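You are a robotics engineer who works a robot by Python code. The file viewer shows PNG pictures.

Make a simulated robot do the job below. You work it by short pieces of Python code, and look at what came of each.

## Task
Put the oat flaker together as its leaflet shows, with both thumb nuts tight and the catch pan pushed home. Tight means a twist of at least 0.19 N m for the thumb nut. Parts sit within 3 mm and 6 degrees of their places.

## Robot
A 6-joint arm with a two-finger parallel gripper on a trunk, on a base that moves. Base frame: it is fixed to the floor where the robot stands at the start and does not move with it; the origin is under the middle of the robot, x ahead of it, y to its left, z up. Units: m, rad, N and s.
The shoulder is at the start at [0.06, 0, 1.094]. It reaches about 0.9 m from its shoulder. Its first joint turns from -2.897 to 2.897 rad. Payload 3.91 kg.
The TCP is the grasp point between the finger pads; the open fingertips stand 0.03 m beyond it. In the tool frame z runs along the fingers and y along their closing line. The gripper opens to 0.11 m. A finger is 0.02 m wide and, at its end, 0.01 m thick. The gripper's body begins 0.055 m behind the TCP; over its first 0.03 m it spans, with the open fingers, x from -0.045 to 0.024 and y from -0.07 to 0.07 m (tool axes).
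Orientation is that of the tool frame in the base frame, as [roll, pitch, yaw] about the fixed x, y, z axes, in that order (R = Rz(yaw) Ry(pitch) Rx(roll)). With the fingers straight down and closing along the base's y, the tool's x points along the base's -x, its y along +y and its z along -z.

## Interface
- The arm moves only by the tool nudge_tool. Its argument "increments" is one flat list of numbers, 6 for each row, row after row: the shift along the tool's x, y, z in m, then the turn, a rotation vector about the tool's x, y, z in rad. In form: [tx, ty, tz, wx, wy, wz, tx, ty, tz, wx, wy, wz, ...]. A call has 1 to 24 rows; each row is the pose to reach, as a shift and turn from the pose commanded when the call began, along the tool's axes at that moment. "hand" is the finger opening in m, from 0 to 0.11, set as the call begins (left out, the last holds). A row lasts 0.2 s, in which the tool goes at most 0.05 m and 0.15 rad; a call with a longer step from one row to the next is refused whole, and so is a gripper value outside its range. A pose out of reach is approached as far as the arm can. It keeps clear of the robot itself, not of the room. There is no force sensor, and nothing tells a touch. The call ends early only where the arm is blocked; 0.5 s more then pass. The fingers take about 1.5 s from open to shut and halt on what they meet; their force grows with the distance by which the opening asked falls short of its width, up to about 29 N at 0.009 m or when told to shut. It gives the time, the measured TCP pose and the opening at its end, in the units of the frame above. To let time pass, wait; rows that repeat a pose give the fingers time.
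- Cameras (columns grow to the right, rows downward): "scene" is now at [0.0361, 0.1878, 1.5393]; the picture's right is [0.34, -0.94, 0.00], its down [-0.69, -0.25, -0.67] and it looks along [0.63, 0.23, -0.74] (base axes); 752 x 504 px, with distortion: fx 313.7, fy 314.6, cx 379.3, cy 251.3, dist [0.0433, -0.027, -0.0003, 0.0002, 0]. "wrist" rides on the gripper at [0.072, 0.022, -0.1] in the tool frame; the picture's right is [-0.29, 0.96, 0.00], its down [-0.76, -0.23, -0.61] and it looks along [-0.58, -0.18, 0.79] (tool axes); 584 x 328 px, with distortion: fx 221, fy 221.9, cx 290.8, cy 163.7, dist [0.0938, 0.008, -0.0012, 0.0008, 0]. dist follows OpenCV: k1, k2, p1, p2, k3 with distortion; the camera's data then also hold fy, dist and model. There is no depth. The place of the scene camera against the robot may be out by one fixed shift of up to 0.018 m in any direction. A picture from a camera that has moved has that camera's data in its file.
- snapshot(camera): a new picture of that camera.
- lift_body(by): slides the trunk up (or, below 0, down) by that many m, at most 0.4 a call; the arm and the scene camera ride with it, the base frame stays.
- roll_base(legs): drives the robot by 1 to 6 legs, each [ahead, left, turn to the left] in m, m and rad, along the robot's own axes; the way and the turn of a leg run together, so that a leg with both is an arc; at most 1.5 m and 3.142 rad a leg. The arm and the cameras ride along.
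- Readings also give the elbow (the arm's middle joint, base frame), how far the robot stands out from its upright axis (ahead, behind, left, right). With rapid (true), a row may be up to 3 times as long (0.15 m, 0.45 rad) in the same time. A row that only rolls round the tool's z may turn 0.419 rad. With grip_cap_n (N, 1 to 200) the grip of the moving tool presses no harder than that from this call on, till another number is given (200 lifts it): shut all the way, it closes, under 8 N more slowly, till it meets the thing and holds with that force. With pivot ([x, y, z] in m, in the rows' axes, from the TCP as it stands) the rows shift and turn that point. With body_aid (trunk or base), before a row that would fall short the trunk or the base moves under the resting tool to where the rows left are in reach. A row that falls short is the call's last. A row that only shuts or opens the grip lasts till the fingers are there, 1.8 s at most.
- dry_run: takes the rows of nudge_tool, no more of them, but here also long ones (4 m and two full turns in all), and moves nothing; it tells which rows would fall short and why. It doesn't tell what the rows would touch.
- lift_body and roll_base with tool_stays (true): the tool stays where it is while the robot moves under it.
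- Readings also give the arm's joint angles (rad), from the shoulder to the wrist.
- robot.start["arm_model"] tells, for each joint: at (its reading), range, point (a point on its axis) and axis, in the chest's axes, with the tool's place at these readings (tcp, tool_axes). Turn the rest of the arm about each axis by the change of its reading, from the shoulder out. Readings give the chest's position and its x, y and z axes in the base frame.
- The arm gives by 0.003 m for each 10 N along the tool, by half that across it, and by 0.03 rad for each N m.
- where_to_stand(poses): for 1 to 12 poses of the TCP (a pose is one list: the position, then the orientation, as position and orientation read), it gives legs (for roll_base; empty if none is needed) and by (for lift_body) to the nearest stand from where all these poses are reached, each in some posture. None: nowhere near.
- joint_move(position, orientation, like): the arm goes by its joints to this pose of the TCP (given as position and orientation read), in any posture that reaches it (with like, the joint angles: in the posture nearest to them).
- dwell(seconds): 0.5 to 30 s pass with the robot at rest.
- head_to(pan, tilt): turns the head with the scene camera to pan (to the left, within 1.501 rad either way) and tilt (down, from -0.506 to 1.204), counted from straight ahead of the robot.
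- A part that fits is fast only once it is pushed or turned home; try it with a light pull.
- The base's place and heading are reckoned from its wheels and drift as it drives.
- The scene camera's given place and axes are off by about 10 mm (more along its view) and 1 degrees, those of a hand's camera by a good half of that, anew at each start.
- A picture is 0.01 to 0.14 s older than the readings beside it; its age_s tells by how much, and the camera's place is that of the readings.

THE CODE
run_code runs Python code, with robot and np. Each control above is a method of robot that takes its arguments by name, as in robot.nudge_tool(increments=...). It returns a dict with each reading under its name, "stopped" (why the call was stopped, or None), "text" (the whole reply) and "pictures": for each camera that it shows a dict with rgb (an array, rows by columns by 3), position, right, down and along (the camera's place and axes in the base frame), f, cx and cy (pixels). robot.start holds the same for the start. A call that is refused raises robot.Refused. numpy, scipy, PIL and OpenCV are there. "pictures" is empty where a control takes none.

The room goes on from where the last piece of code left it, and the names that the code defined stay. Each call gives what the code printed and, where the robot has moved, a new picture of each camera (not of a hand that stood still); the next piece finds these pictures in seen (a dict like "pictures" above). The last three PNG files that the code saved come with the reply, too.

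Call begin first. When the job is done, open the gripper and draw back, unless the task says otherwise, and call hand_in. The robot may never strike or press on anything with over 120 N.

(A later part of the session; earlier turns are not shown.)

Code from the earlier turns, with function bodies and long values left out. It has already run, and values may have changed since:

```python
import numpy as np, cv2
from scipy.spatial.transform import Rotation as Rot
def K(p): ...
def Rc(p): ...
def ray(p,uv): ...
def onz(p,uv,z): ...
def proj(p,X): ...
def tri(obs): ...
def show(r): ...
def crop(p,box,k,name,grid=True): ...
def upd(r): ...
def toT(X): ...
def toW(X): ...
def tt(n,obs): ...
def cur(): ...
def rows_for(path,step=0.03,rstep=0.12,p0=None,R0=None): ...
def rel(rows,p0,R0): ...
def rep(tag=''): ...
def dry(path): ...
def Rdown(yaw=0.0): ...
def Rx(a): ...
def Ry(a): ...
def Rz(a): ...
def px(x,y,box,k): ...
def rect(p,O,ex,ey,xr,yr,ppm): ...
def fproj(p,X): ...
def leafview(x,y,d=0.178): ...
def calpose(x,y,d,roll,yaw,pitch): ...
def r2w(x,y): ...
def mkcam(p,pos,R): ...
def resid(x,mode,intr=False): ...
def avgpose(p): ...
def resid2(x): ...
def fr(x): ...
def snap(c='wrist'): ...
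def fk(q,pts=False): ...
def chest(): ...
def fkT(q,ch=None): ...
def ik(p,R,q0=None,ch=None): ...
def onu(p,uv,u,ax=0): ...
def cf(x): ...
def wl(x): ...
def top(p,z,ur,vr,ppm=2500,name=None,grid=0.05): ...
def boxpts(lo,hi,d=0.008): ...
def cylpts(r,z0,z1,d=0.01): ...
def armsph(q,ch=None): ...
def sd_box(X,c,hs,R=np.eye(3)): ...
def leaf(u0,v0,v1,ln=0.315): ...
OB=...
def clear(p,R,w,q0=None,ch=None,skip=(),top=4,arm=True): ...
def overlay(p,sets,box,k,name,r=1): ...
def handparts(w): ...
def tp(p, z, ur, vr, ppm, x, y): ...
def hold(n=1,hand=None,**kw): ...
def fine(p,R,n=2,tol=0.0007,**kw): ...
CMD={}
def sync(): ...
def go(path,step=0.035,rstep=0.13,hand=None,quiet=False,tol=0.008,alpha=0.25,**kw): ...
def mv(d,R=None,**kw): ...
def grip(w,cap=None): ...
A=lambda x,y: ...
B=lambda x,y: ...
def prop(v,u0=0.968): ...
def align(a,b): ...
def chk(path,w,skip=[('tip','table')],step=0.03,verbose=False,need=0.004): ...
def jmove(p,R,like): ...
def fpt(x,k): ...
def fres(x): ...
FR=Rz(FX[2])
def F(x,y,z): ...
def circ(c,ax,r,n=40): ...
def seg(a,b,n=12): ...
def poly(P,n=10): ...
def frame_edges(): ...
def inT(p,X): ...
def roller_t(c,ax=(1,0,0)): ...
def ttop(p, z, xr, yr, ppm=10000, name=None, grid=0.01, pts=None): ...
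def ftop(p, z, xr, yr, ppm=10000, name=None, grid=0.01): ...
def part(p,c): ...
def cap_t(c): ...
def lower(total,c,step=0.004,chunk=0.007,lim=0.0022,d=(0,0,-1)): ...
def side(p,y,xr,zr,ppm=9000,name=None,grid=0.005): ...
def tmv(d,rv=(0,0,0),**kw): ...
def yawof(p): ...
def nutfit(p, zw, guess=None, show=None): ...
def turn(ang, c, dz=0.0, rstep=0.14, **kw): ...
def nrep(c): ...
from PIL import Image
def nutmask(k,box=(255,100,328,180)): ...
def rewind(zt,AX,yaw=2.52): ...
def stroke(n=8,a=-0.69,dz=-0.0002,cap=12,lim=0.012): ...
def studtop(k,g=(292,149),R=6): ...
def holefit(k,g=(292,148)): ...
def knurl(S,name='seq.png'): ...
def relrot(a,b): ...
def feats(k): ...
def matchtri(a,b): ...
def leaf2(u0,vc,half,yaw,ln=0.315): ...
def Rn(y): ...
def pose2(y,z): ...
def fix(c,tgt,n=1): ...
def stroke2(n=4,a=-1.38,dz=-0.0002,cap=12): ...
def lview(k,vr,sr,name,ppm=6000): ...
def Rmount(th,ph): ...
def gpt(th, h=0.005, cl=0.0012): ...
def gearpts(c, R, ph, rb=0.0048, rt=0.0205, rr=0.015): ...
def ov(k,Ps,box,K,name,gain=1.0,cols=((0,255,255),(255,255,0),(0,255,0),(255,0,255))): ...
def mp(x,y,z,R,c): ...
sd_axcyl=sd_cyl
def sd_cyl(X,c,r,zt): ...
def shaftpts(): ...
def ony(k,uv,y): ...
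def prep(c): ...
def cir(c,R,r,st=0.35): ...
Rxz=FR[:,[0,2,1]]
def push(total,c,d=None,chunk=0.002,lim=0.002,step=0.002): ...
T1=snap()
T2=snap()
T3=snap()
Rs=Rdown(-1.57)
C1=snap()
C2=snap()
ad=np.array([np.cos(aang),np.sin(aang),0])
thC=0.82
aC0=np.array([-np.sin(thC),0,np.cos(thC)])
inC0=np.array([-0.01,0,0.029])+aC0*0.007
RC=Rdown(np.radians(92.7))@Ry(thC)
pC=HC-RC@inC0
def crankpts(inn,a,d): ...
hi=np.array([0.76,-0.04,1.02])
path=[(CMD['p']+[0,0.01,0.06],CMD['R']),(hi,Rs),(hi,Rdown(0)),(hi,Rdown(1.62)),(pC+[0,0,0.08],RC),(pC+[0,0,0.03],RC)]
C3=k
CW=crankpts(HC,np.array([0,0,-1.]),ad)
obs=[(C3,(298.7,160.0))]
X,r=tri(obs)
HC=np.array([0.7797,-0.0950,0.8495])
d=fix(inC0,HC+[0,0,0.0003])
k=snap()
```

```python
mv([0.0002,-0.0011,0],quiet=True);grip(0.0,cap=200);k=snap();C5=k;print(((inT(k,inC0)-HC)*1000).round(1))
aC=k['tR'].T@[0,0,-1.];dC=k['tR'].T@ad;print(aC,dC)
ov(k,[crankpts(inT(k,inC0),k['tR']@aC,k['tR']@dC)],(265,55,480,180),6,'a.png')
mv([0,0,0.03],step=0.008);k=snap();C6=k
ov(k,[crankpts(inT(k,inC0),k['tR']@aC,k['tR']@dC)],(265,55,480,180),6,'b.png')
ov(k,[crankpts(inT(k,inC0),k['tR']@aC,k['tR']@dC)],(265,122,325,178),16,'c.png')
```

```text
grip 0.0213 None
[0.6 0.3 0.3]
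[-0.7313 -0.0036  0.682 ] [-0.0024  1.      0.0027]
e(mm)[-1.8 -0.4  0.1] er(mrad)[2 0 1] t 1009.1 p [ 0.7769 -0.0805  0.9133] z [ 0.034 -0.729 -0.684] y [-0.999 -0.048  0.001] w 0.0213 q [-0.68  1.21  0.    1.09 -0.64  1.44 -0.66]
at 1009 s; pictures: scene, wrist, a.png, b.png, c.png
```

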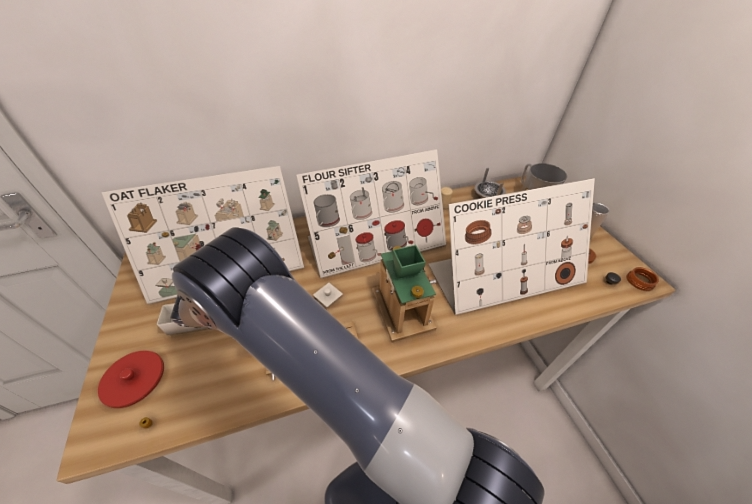

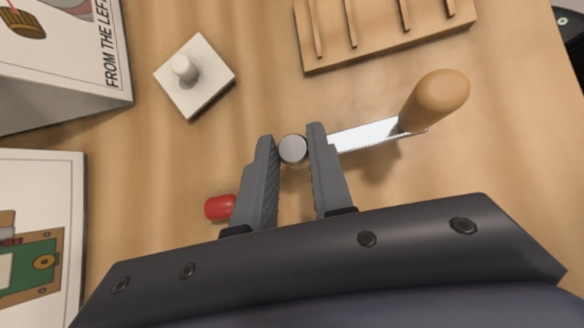

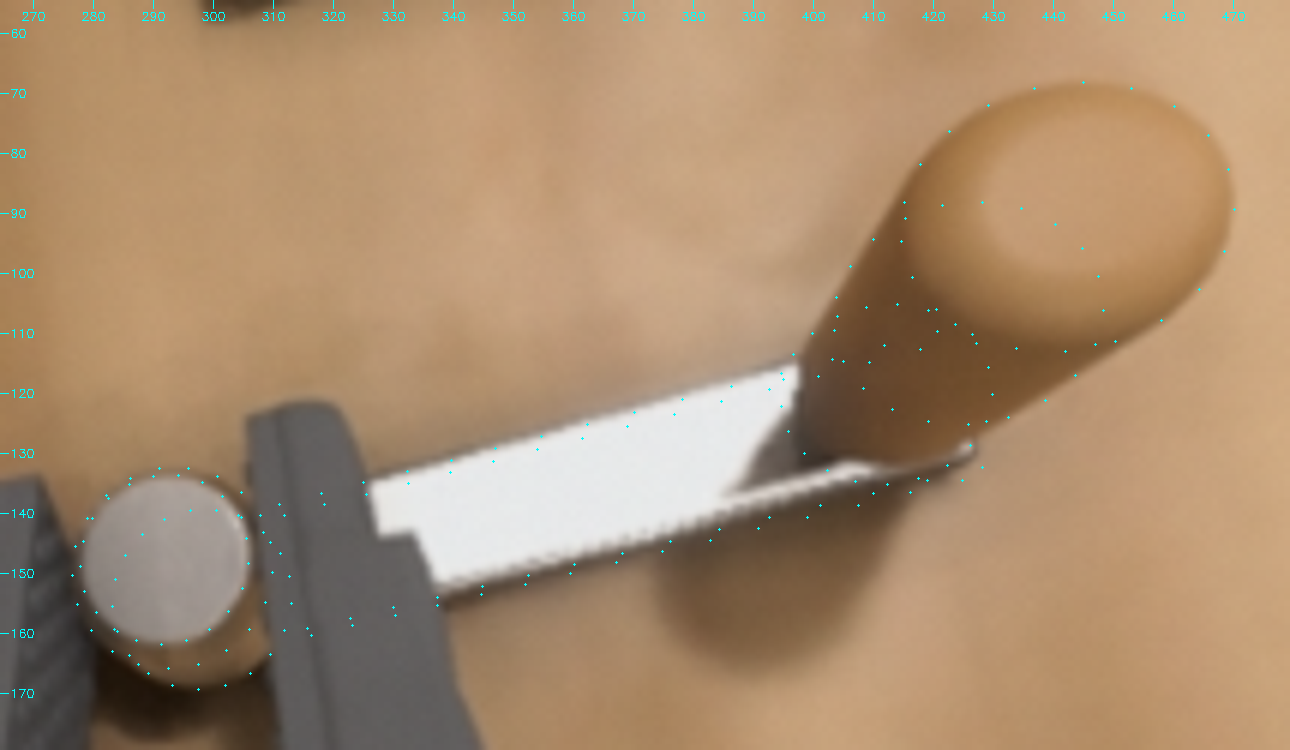

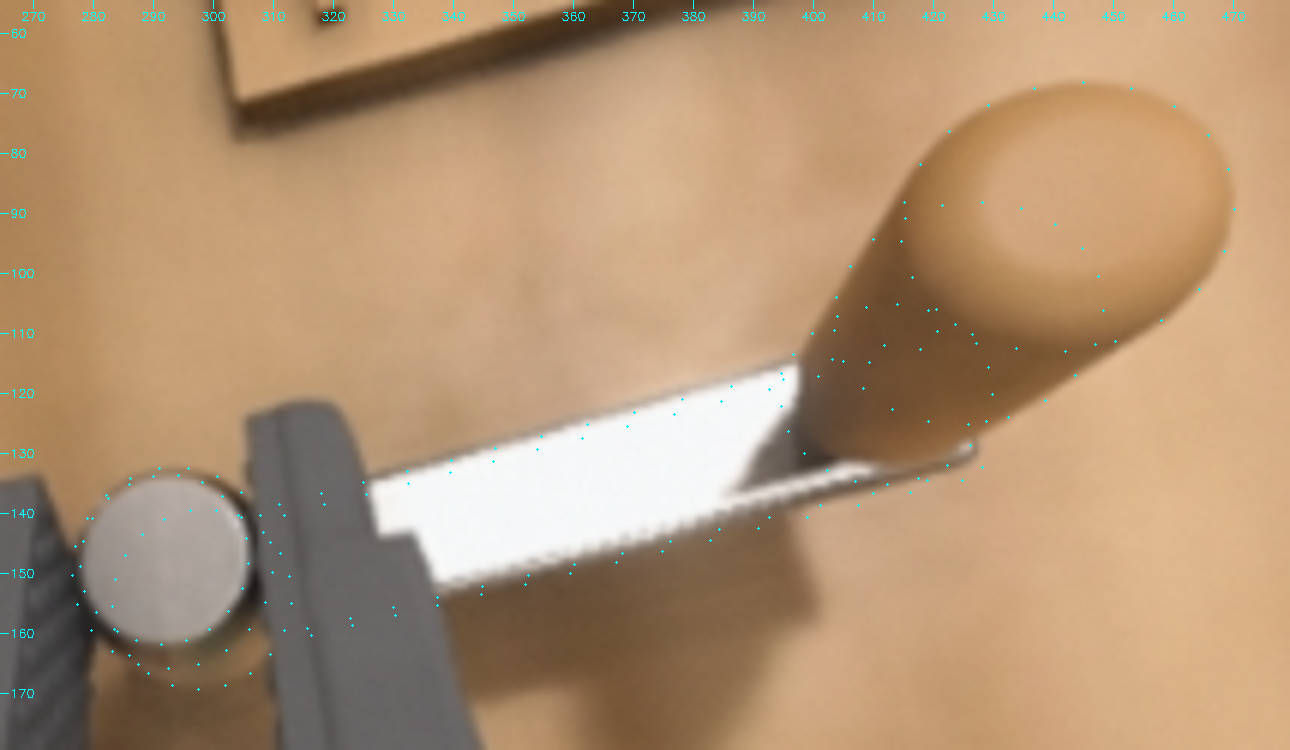

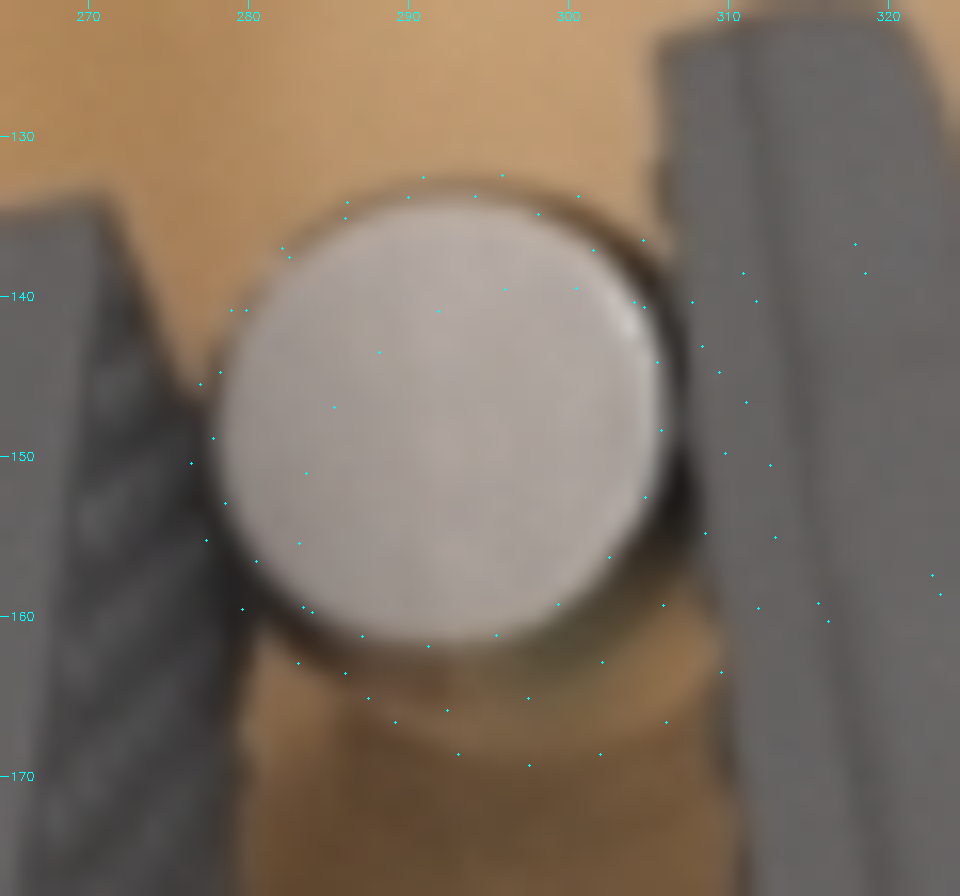

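```python
inC=inC0.copy();CPc=crankpts(inC,aC,dC);del OB['crank']
OB['dshaft']=lambda X:sd_axcyl(X,F(-0.018,-0.0575,0.965),FR[:,1],0.005,0.015)
def chkh(path,P,skip=(),step=0.02):
    w=min(min((round(float(f(p+P@R.T).min()),3),o,tuple(p.round(3))) for o,f in OB.items() if o not in skip) for p,R in rows_for(path,step,0.1,CMD['p'],CMD['R']));print('held worst',w);return w[0]
def RMc(ph):
    R=Rmount(thC,ph);return align(R@aC,FR[:,1])@R
RM3=RMc(0.68)
hi=np.array([0.75,-0.06,1.06])
wp=[mp(-0.08,-0.09,0.99,RM3,inC),mp(-0.052,-0.084,0.965,RM3,inC)]
path=[(CMD['p']+[0,0,0.08],CMD['R']),(hi,Rdown(1.62)@Ry(0.5)),(hi,Rdown(0)@Ry(0.3)),(hi+[0,-0.05,0.07],Rdown(-1.6)@Ry(0.4)),(np.array([0.66,-0.40,1.16]),Rdown(-1.9)@Ry(0.6)),(np.array([0.65,-0.52,1.09]),RM3)]+wp
chk(path,0.022,need=0.012);assert chkh(path,CPc)>0.012
go(path[:-1],step=0.03,rstep=0.11);O0=snap();go(path[-1],step=0.012,alpha=0);O1=snap()
def gears(): return [gearpts(F(0.0175,-0.053,0.965),Rxz,np.radians(-1)),gearpts(F(-0.018,-0.053,0.965),Rxz,np.radians(15.5),rb=0.0058),cir(F(-0.018,-0.0725,0.965),Rxz,0.005)]
k=O1;ov(k,gears()+[crankpts(inT(k,inC),k['tR']@aC,k['tR']@dC)],(230,55,480,180),5,'a.png',gain=1.3)
uv=fproj(k,F(-0.018,-0.06,0.9655))[0].astype(int);ov(k,gears(),(uv[0]-35,uv[1]-35,uv[0]+35,uv[1]+35),13,'b.png',gain=1.3)
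```

```text
worst ([(0.028, 'tip', 'dshaft'), (0.038, 'tip', 'rgear')], array([ 0.704, -0.498,  0.974]), array([0.95, 0.98, 0.  , 1.62, 1.11, 1.29, 2.62])) end q [0.95 0.98 0.   1.62 1.11 1.29 2.62]
held worst (0.021, 'dshaft', (np.float64(0.704), np.float64(-0.498), np.float64(0.974)))
e(mm)[ 2.  -0.9 -0.1] er(mrad)[ 1 -5 -1] t 1026.1 p [ 0.6779 -0.5044  0.999 ] z [ 0.573  0.68  -0.458] y [-0.625  0.001 -0.781] w 0.0213 q [1.01 0.9  0.   1.67 1.06 1.33 2.63] 
e(mm)[-0.4 -1.8  0.3] er(mrad)[ 3 -4 -1] t 1027.2 p [ 0.7037 -0.4995  0.9744] z [ 0.573  0.68  -0.457] y [-0.626  0.002 -0.78 ] w 0.0213 q [0.95 0.98 0.   1.62 1.11 1.29 2.62]
at 1027 s; pictures: scene, wrist, a.png, b.png
```

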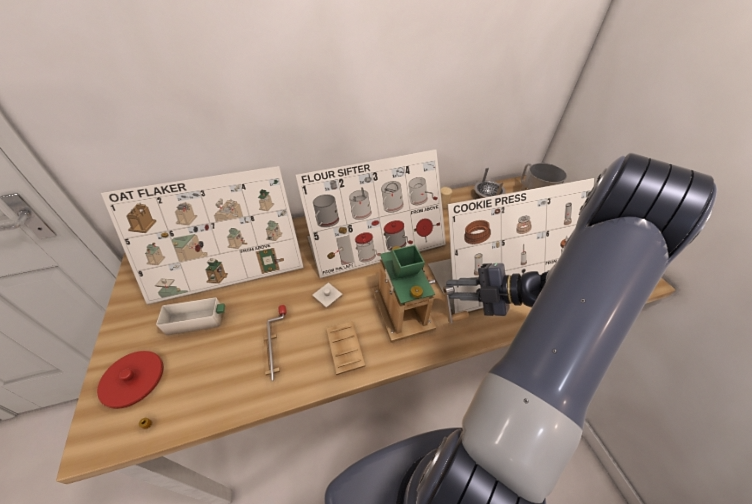

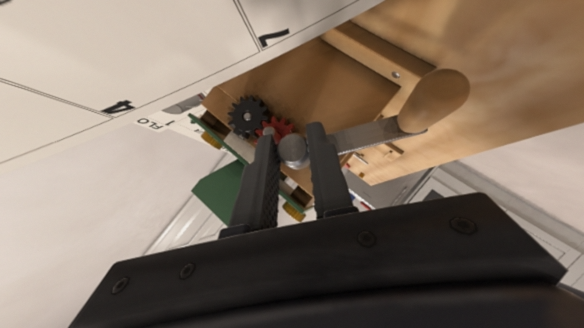

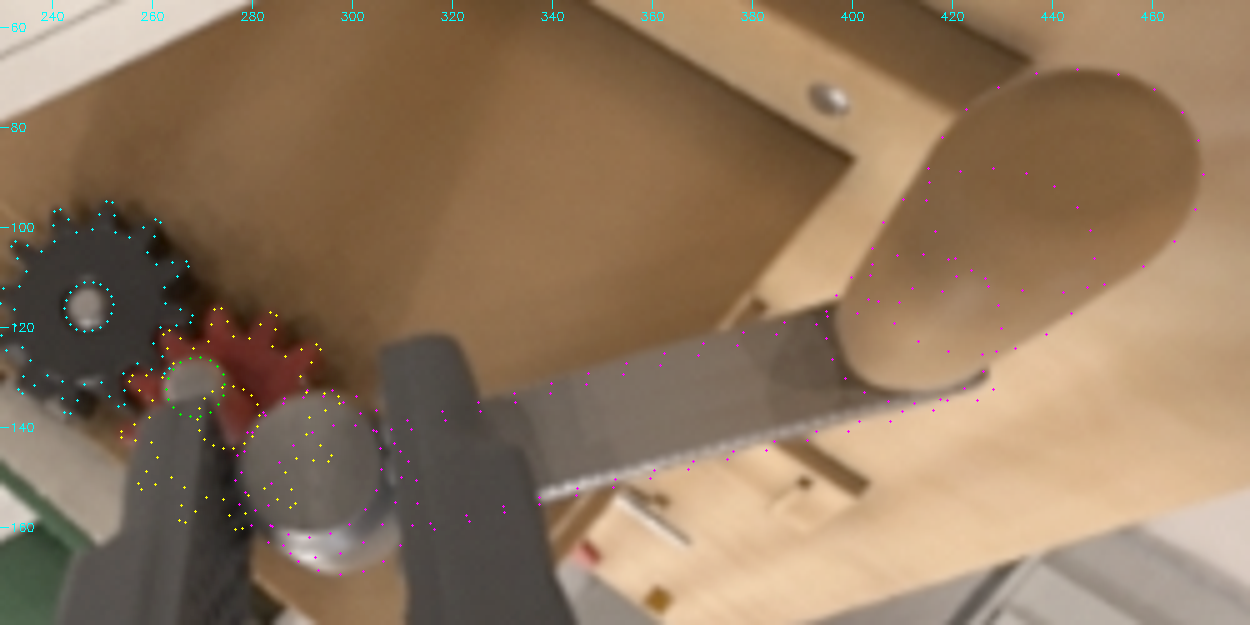

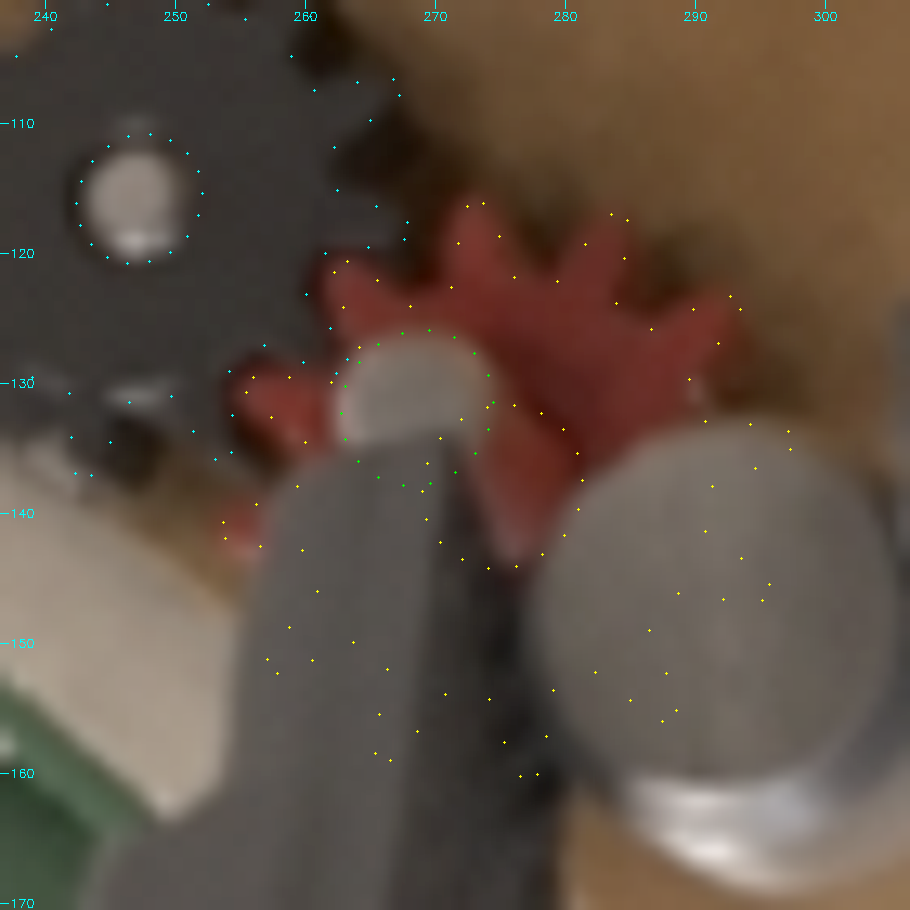

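```python
path=[mp(-0.018,-0.082,0.965,RM3,inC)];chk(path,0.022,need=0.008);assert chkh(path,CPc,step=0.005)>0.006
go(path,step=0.01,alpha=0,quiet=True)
d=fix(inC,F(-0.018,-0.079,0.9648));mv(d,quiet=True,step=0.005);k=prep(inC)
d=fix(inC,F(-0.018,-0.076,0.9648));mv(d*[0.7,1,0.7],quiet=True,step=0.005);k=prep(inC)
ov(k,gears()+[crankpts(inT(k,inC),k['tR']@aC,k['tR']@dC)[:63]],(240,100,335,195),10,'a.png',gain=1.5)
```

```text
worst ([(0.018, 'tip', 'dshaft'), (0.02, 'fing', 'cookie')], array([ 0.738, -0.496,  0.974]), array([0.88, 1.  , 0.  , 1.55, 1.15, 1.27, 2.68])) end q [0.88 1.   0.   1.55 1.15 1.27 2.68]
held worst (0.01, 'dshaft', (np.float64(0.723), np.float64(-0.497), np.float64(0.974)))
part [-19.4 -79.8 964.7] lag [ 0.1 -1.5  0.2] er [ 0.5 -4.2  1. ] w 0.0213
part [-18.  -75.3 964.9] lag [ 0.5 -0.8  0.3] er [-0.2 -4.4  2.3] w 0.0213
at 1030 s; pictures: scene, wrist, a.png
```

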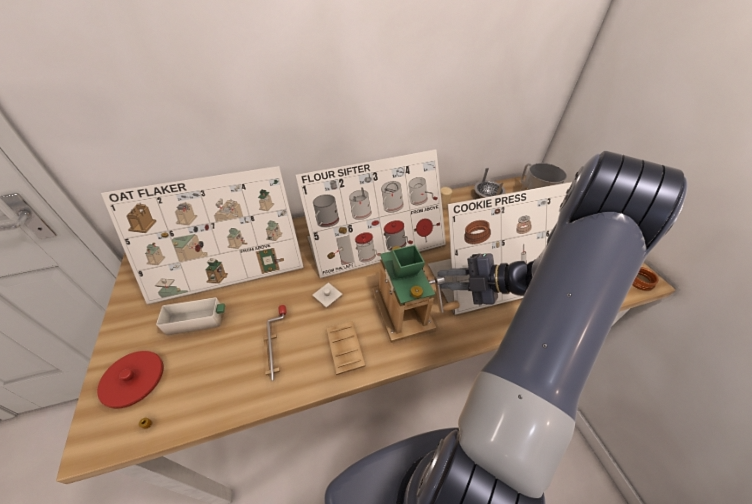

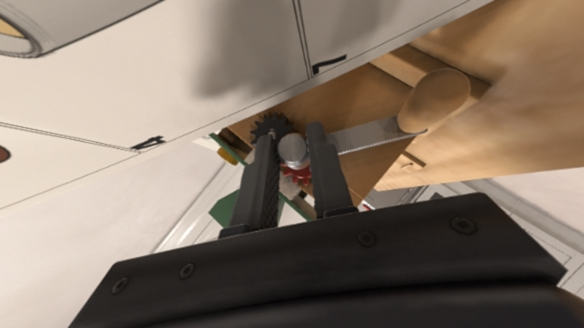

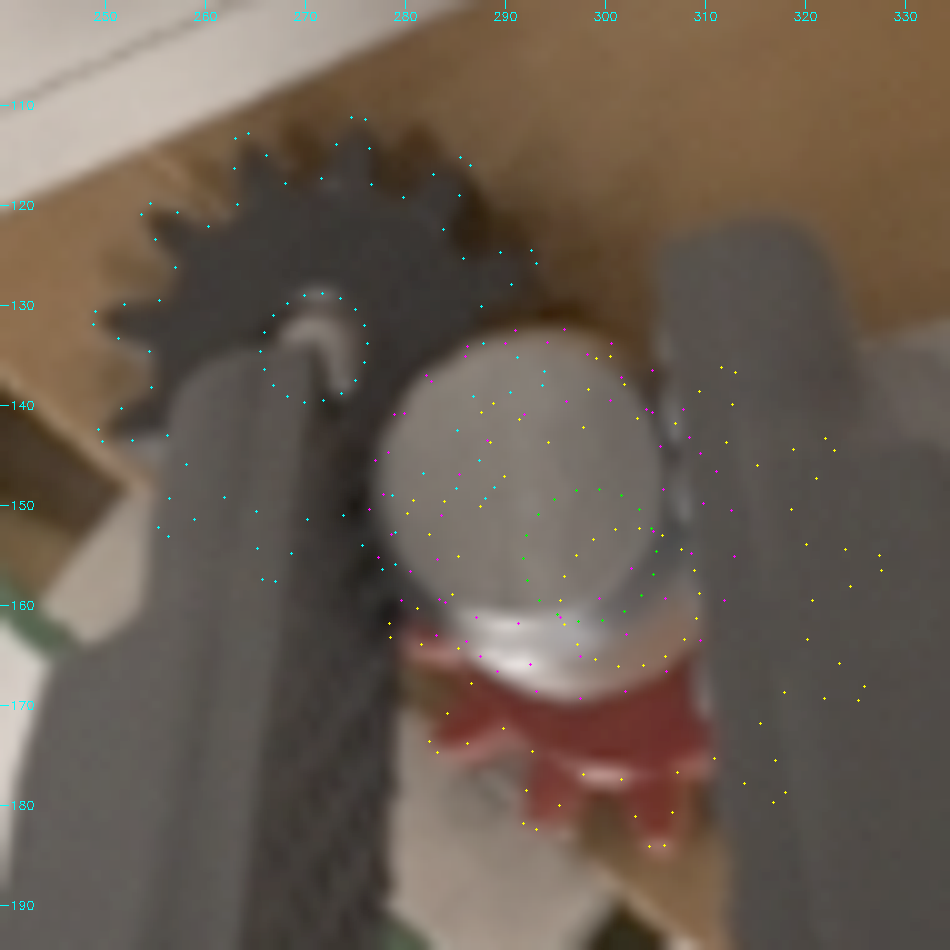

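```python
S=push(0.026,inC,chunk=0.002,lim=0.003);k=S[-1]
ov(k,gears()+[crankpts(inT(k,inC),k['tR']@aC,k['tR']@dC)],(240,55,480,195),5,'a.png',gain=1.5)
```

```text
part [-17.7 -73.6 964.2] lag [ 0.8 -1.1 -0.4] er [ 0.5 -5.4  0.6] w 0.0213
part [-17.5 -72.  964.6] lag [ 1.  -1.5  0.1] er [-1.  -4.   0.5] w 0.0213
part [-18.9 -69.  964.3] lag [-0.4 -0.5 -0.3] er [ 1.6 -5.7  0.3] w 0.0213
part [-18.3 -66.9 964.9] lag [ 0.3 -0.4  0.3] er [ 0.4 -2.3  2.2] w 0.0213
part [-18.6 -66.4 964.4] lag [-0.1 -2.  -0.3] er [ 1.7 -6.3  0.8] w 0.0213
part [-18.1 -63.1 964.4] lag [ 0.4 -0.6 -0.3] er [ 3.6 -5.4 -0.4] w 0.0213
part [-18.2 -61.1 964.8] lag [ 0.4 -0.6  0.1] er [ 3.  -5.2  2.2] w 0.0213
part [-18.  -59.9 964.5] lag [ 0.5 -1.5 -0.2] er [ 2.6 -6.5  2.3] w 0.0213
part [-18.  -57.5 964.4] lag [ 0.5 -1.  -0.2] er [ 2.4 -5.4  1.5] w 0.0213
part [-18.5 -56.1 964.2] lag [ 0.1 -1.6 -0.5] er [ 3.3 -5.7  1.8] w 0.0213
part [-18.3 -56.3 964.7] lag [ 0.2 -3.8  0.2] er [-1.4 -6.8  0.2] w 0.0213
part [-19.1 -55.3 965. ] lag [-0.7 -4.8  0.5] er [-1.6 -4.4 -1.9] w 0.0213
held up
at 1036 s; pictures: scene, wrist, a.png
```

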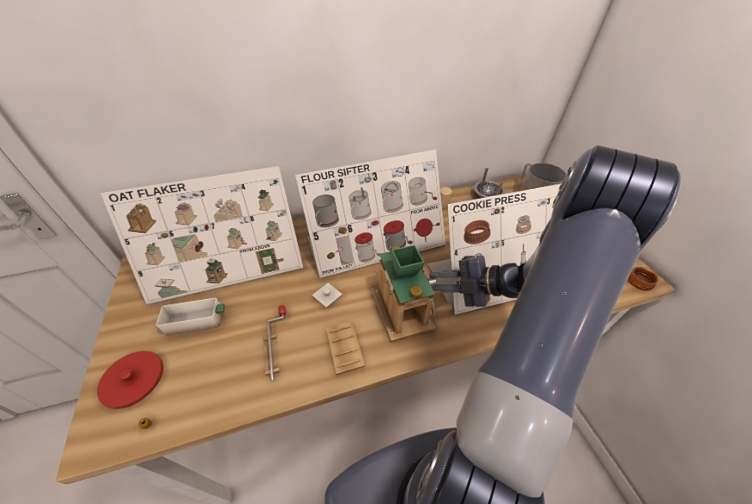

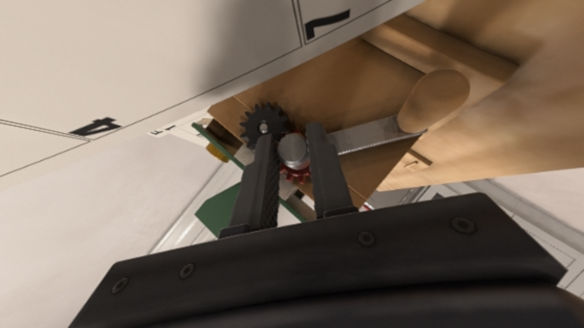

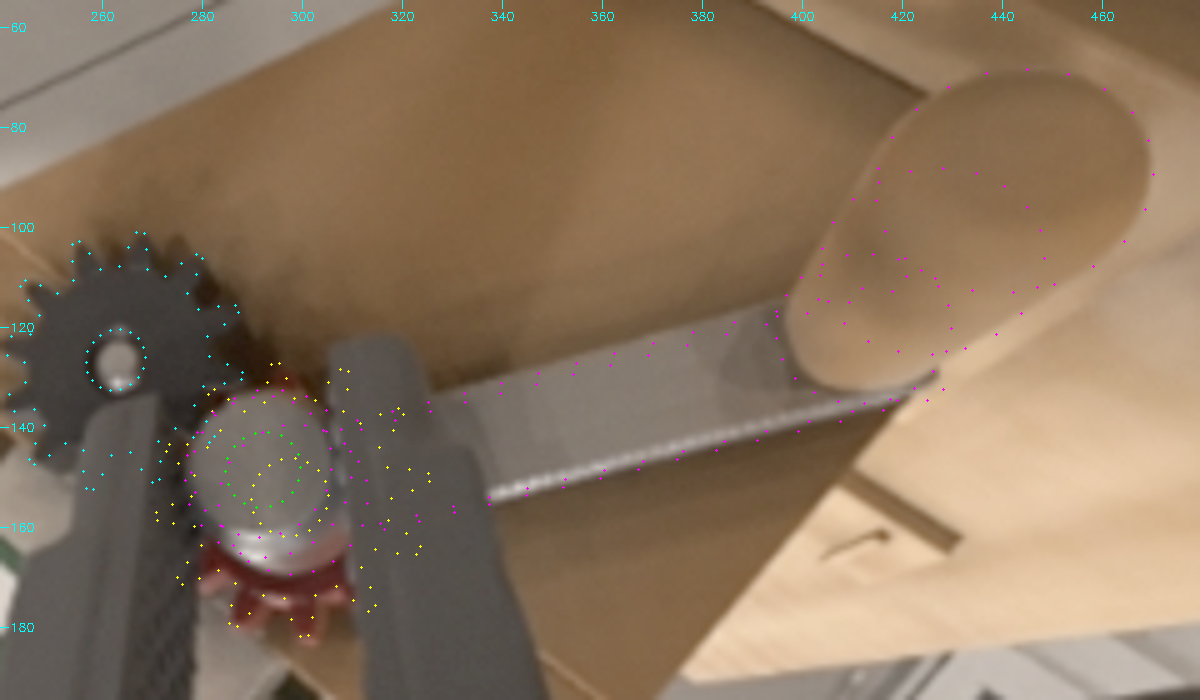

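```python
S=[]
for dy in (0.0015,-0.005,-0.002,-0.0015,-0.0015,-0.0012,-0.001):
    mv(FR[:,1]*dy,quiet=True);S.append(prep(inC))
Image.fromarray(np.vstack([np.hstack([ov(s,[],(270,125,320,190),7,None,gain=1.6) for s in (S+S)[i:i+4]]) for i in (0,4)])).save('a.png')
```

```text
part [-18.1 -55.5 965.4] lag [ 0.3 -6.5  1. ] er [-2.2 -0.1 -2.9] w 0.0214
part [-18.  -55.6 965. ] lag [ 0.5 -1.6  0.6] er [-2.6  1.1 -1.2] w 0.0213
part [-18.9 -56.  964.7] lag [-0.2 -0.1  0.2] er [1.8 3.5 5.4] w 0.0213
part [-18.4 -56.5 965.2] lag [0.3 0.9 0.6] er [2.1 2.1 6.3] w 0.0213
part [-18.5 -57.  965.1] lag [0.3 1.9 0.6] er [1.7 1.9 7.9] w 0.0214
part [-19.1 -57.  965.1] lag [-0.3  3.   0.4] er [4.5 2.6 8.8] w 0.0214
part [-18.3 -62.8 964.6] lag [ 0.4 -1.7  0. ] er [1.1 1.9 6.4] w 0.0213
at 1039 s; pictures: scene, wrist, a.png
```

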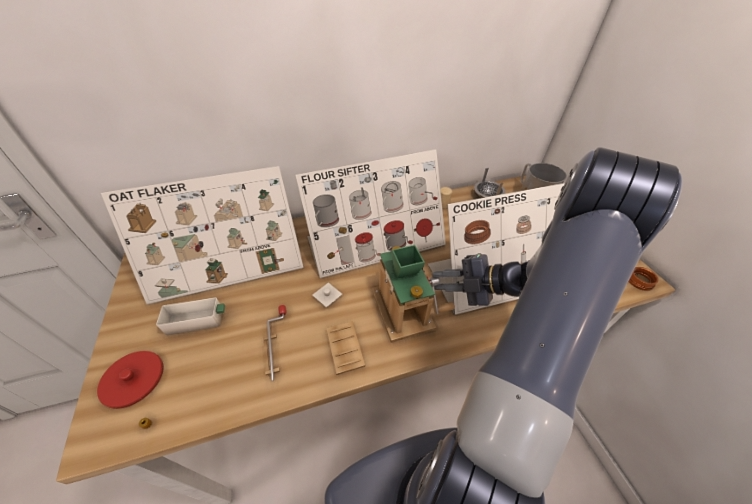

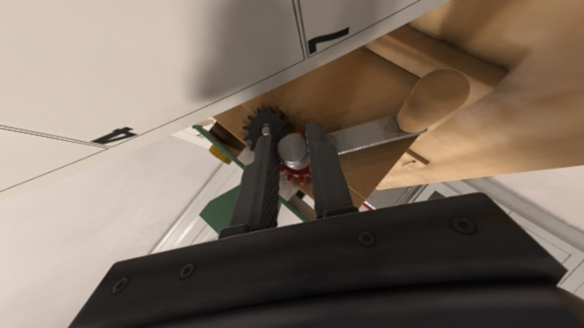

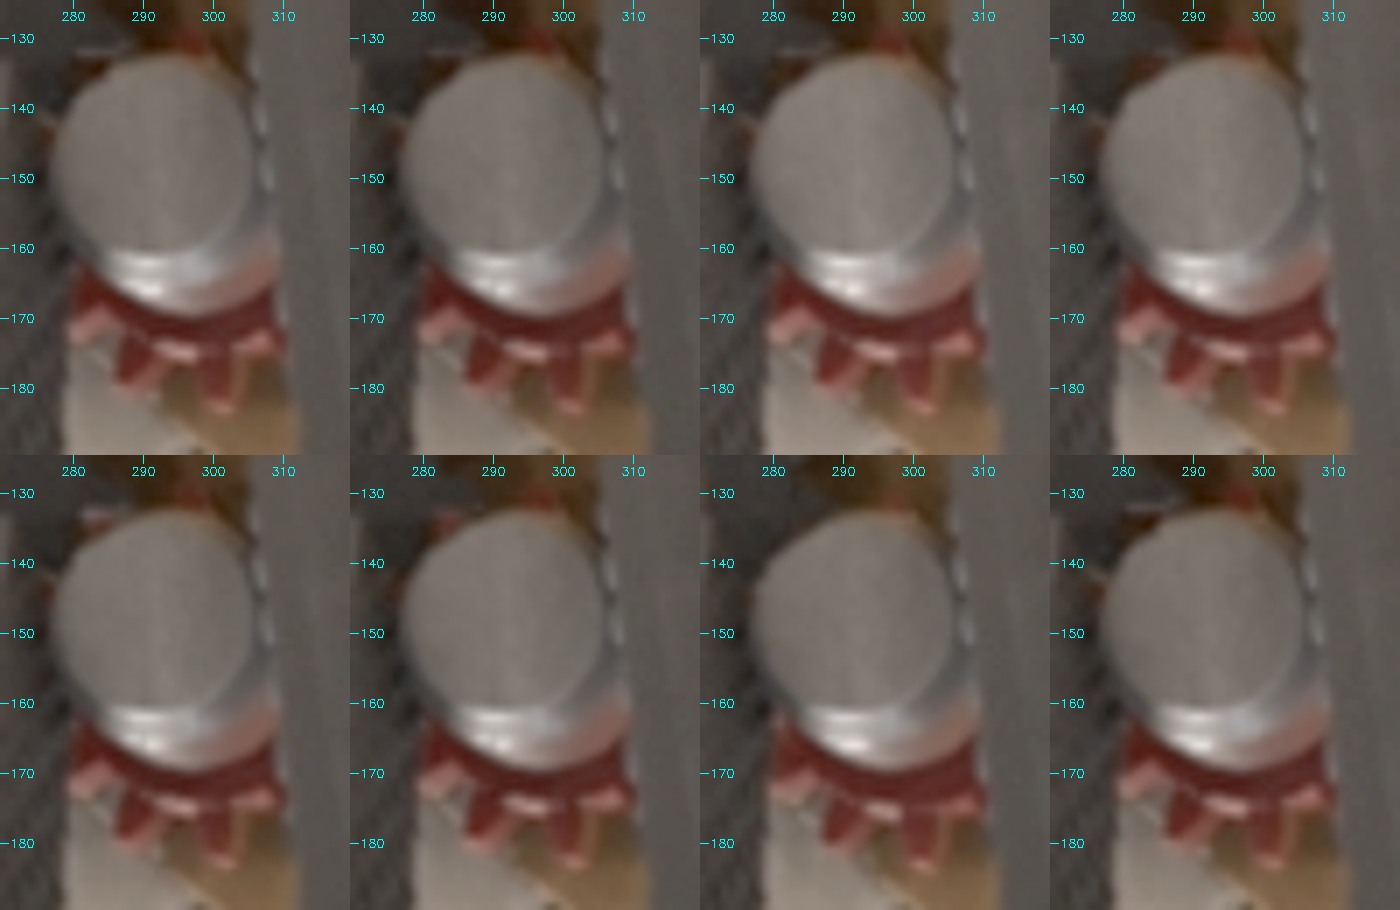

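```python
S=[]
for dy in (0.003,0.003,0.002,0.002,0.002,0.001):
    mv(FR[:,1]*dy,quiet=True,step=0.002);S.append(prep(inC))
print('pull')
for dy in (-0.005,-0.002,-0.0015,-0.0008):
    mv(FR[:,1]*dy,quiet=True,step=0.002);S.append(prep(inC))
Image.fromarray(np.vstack([np.hstack([ov(s,[],(270,125,320,190),6,None,gain=1.6) for s in S[i:i+5]]) for i in (0,5)])).save('a.png')
```

```text
part [-18.7 -58.8 964.7] lag [ 0.1 -0.7  0.1] er [1.6 1.7 5.9] w 0.0213
part [-17.9 -56.3 964.9] lag [ 0.9 -1.2  0.3] er [1.2 1.9 6.6] w 0.0213
part [-18.6 -55.3 965.8] lag [ 0.1 -2.2  1.2] er [0.9 0.5 4.7] w 0.0213
part [-18.6 -55.3 965.8] lag [ 0.  -4.2  1.2] er [1.5 0.9 3.3] w 0.0213
part [-18.9 -54.9 965. ] lag [-0.3 -5.7  0.5] er [-0.3  2.1 -0.4] w 0.0214
part [-18.4 -55.1 965.1] lag [ 0.1 -6.8  0.7] er [-2.8  2.2 -2. ] w 0.0214
pull
part [-18.1 -54.9 965. ] lag [ 0.4 -1.7  0.6] er [-3.   3.1 -1.1] w 0.0214
part [-18.1 -54.7 965.4] lag [0.6 0.5 1. ] er [-0.5  2.6  3.4] w 0.0214
part [-18.3 -54.8 965.4] lag [0.4 1.8 0.8] er [1.3 2.8 6.5] w 0.0213
part [-18.4 -56.5 965.3] lag [0.3 0.9 0.7] er [1.6 0.8 7. ] w 0.0213
at 1044 s; pictures: scene, wrist, a.png
```

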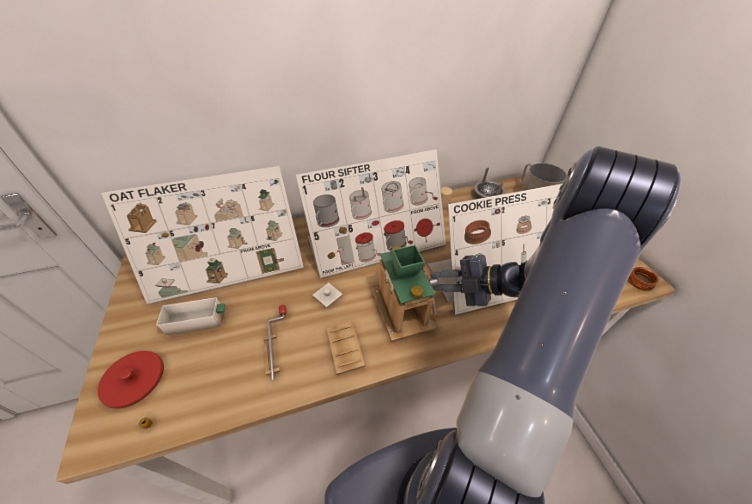

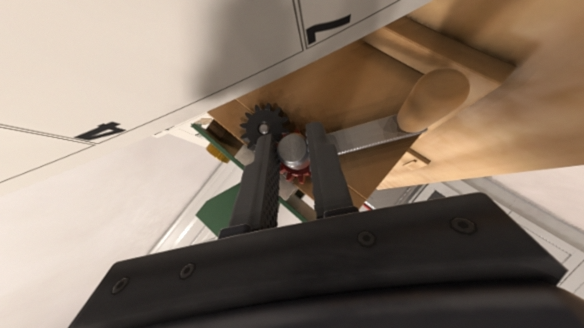

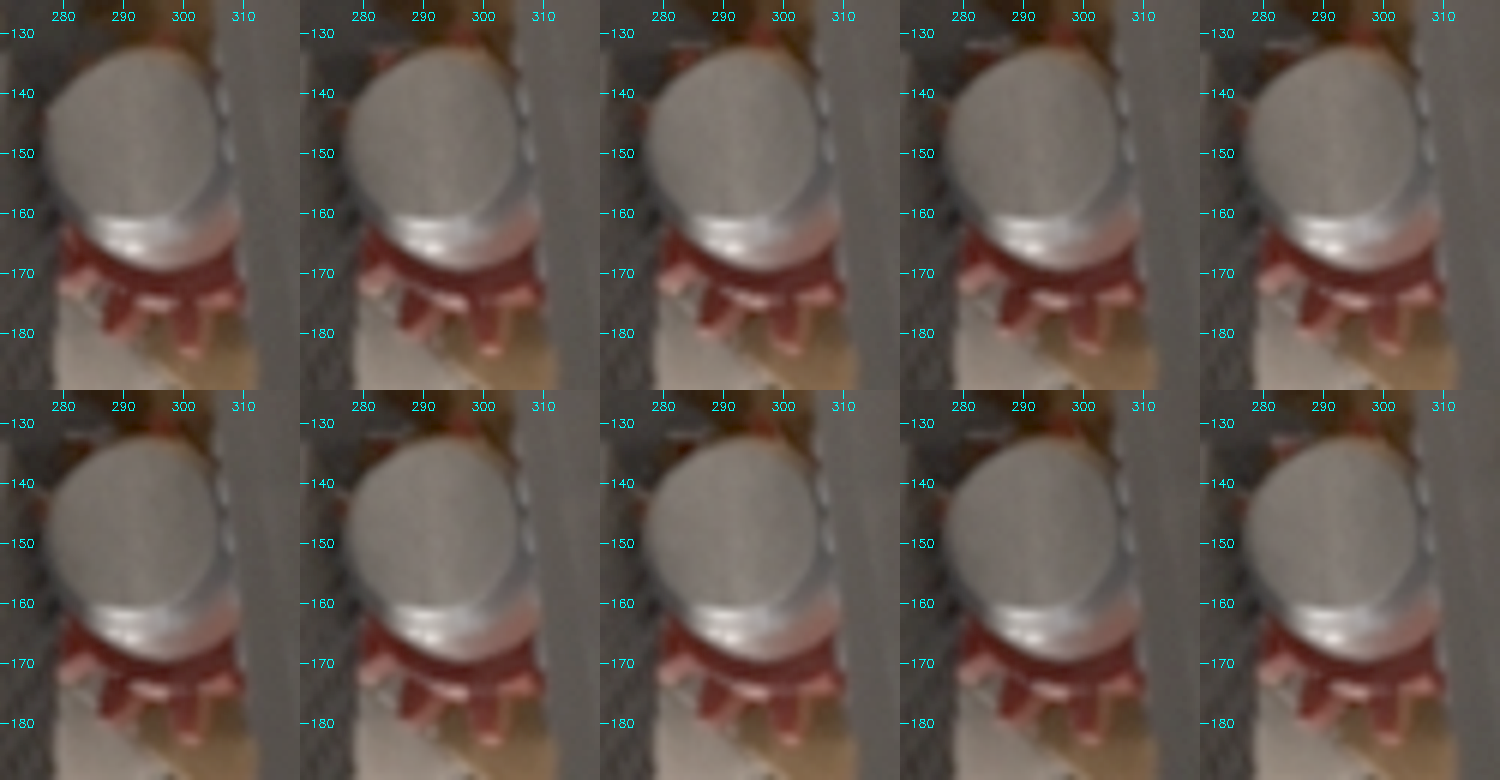

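```python
mv(FR[:,1]*0.0025+[0,0,-0.0005],quiet=True,step=0.002);k=prep(inC);S=[k]
piv=CMD['p']+CMD['R']@inC;R0=CMD['R'].copy()
def rotY(a): return Rot.from_rotvec(FR[:,1]*a).as_matrix()
sg=-1 if (rotY(-0.68)@R0@dC)[2]<(rotY(0.68)@R0@dC)[2] else 1
path=[(piv-rotY(sg*a)@R0@inC,rotY(sg*a)@R0) for a in np.linspace(0,0.68,11)[1:]]
print(path[-1][1]@dC);chk(path,0.022,need=0.003);assert chkh(path,CPc,skip=('dshaft','rgear','bgear'))>0.008
for i in range(0,10,2):
    go(path[i:i+2],alpha=0,quiet=True);S.append(prep(inC))
Image.fromarray(np.vstack([np.hstack([ov(s,[],(240,80,330,195),5,None,gain=1.6) for s in S[i:i+3]]) for i in (0,3)])).save('a.png')
```

```text
part [-18.5 -57.  964.8] lag [ 0.1 -2.   0.8] er [ 0.2 -0.7  3.3] w 0.0213
[ 0.0003 -0.     -1.    ]
worst ([(0.005, 'tip', 'dshaft'), (0.009, 'tip', 'rgear')], array([ 0.737, -0.469,  0.972]), array([0.85, 0.99, 0.  , 1.64, 1.24, 1.25, 2.55])) end q [0.91 1.23 0.   1.6  1.49 1.59 1.88]
held worst (0.012, 'frame', (np.float64(0.734), np.float64(-0.469), np.float64(0.964)))
part [-19.  -56.4 965.6] lag [-0.4 -1.5  1.7] er [-0.1  5.1  3.5] w 0.0213
part [-18.  -56.2 964.7] lag [ 0.6 -1.2  0.7] er [-0.9  5.2  2.7] w 0.0213
part [-19.2 -55.3 964.3] lag [-0.5 -0.3  0.3] er [-0.9  2.9  3.2] w 0.0213
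part [-18.4 -56.1 964.8] lag [ 0.2 -1.1  0.8] er [0.9 0.3 2.3] w 0.0213
part [-19.1 -56.  964.6] lag [-0.6 -1.   0.6] er [0.6 5.  0.1] w 0.0213
at 1049 s; pictures: scene, wrist, a.png
```

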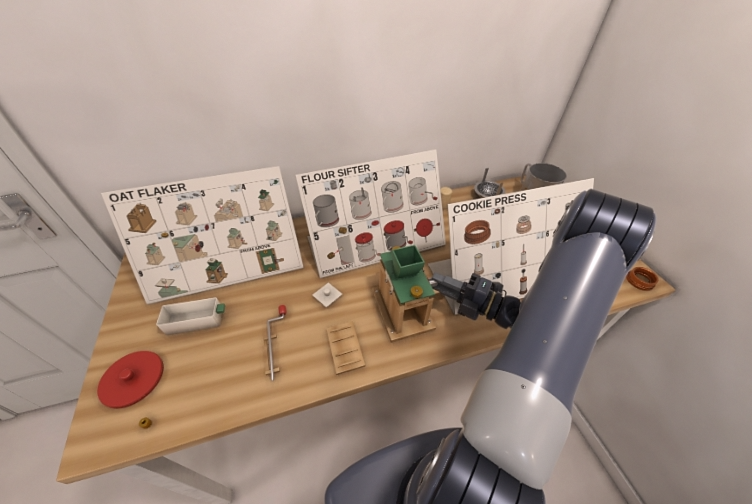

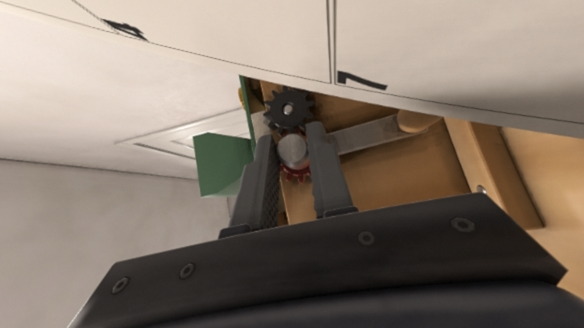

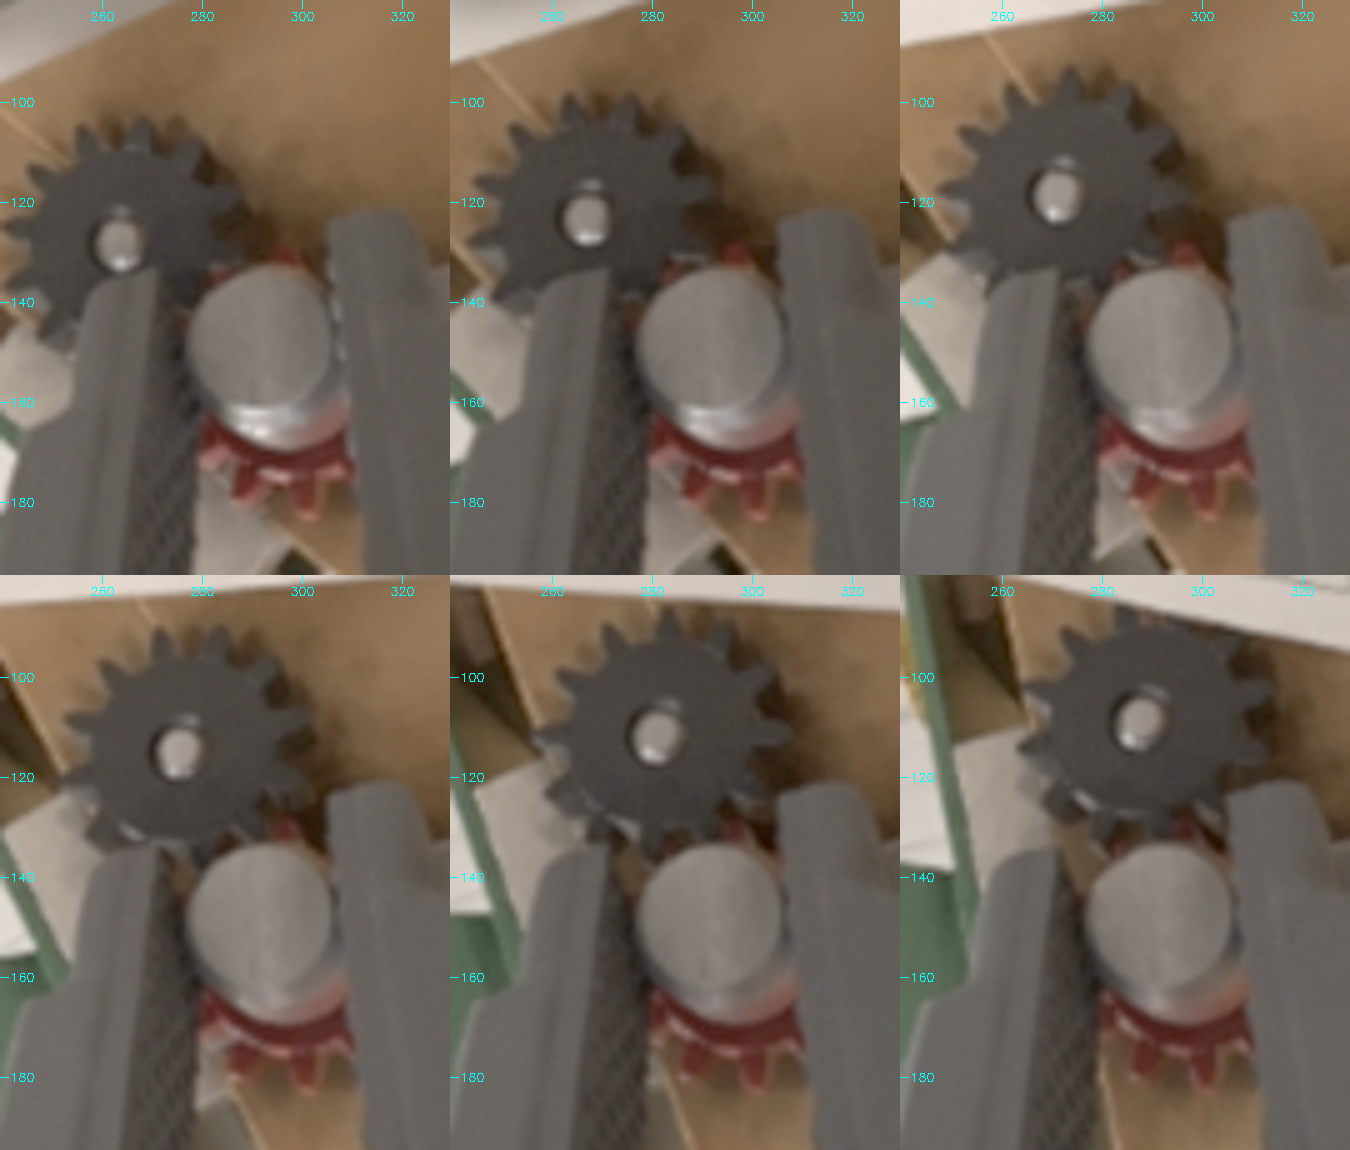

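```python
grip(0.036);RM4=CMD['R'].copy()
CHp=F(-0.018,-0.056,0.965)
OB['crank']=lambda X:np.minimum(np.minimum(sd_axcyl(X,F(-0.018,-0.067,0.965),FR[:,1],0.011,0.0115),sd_axcyl(X,F(-0.018,-0.083,0.893),FR[:,1],0.01,0.027)),sd_box(X,F(-0.018,-0.0585,0.922),np.array([0.0075,0.0025,0.04]),FR))
p0=CMD['p'];path=[(p0-FR[:,1]*0.004,RM4),(p0-FR[:,1]*0.004-RM4[:,2]*0.035,RM4),(p0-FR[:,1]*0.004-RM4[:,2]*0.09,RM4)]
chk(path,0.036,need=0.003,step=0.006);go(path[:2],step=0.008);go(path[2:],hand=0.09);k=snap();Kc=k
ov(k,[crankpts(CHp,FR[:,1],np.array([0,0,-1.]))],(230,30,450,190),6,'a.png',gain=1.3)
```

```text
grip 0.0365 None
worst ([(0.005, 'tip', 'crank'), (0.012, 'tip', 'dshaft')], array([ 0.734, -0.473,  0.964]), array([0.92, 1.23, 0.  , 1.59, 1.48, 1.6 , 1.89])) end q [1.13 1.24 0.   1.53 1.29 1.68 1.92]
e(mm)[ 0.8 -0.4 -0.3] er(mrad)[ 2  5 -2] t 1051.6 p [ 0.7094 -0.4969  0.9639] z [ 0.736  0.677 -0.005] y [-0.005 -0.002 -1.   ] w 0.0365 q [1.   1.23 0.   1.57 1.4  1.62 1.9 ] 
e(mm)[-0.   0.4 -0.3] er(mrad)[1 2 0] t 1052.6 p [ 0.6682 -0.5335  0.9641] z [ 0.735  0.679 -0.003] y [-0.002 -0.003 -1.   ] w 0.0894 q [1.13 1.24 0.   1.53 1.29 1.68 1.92]
at 1053 s; pictures: scene, wrist, a.png
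```

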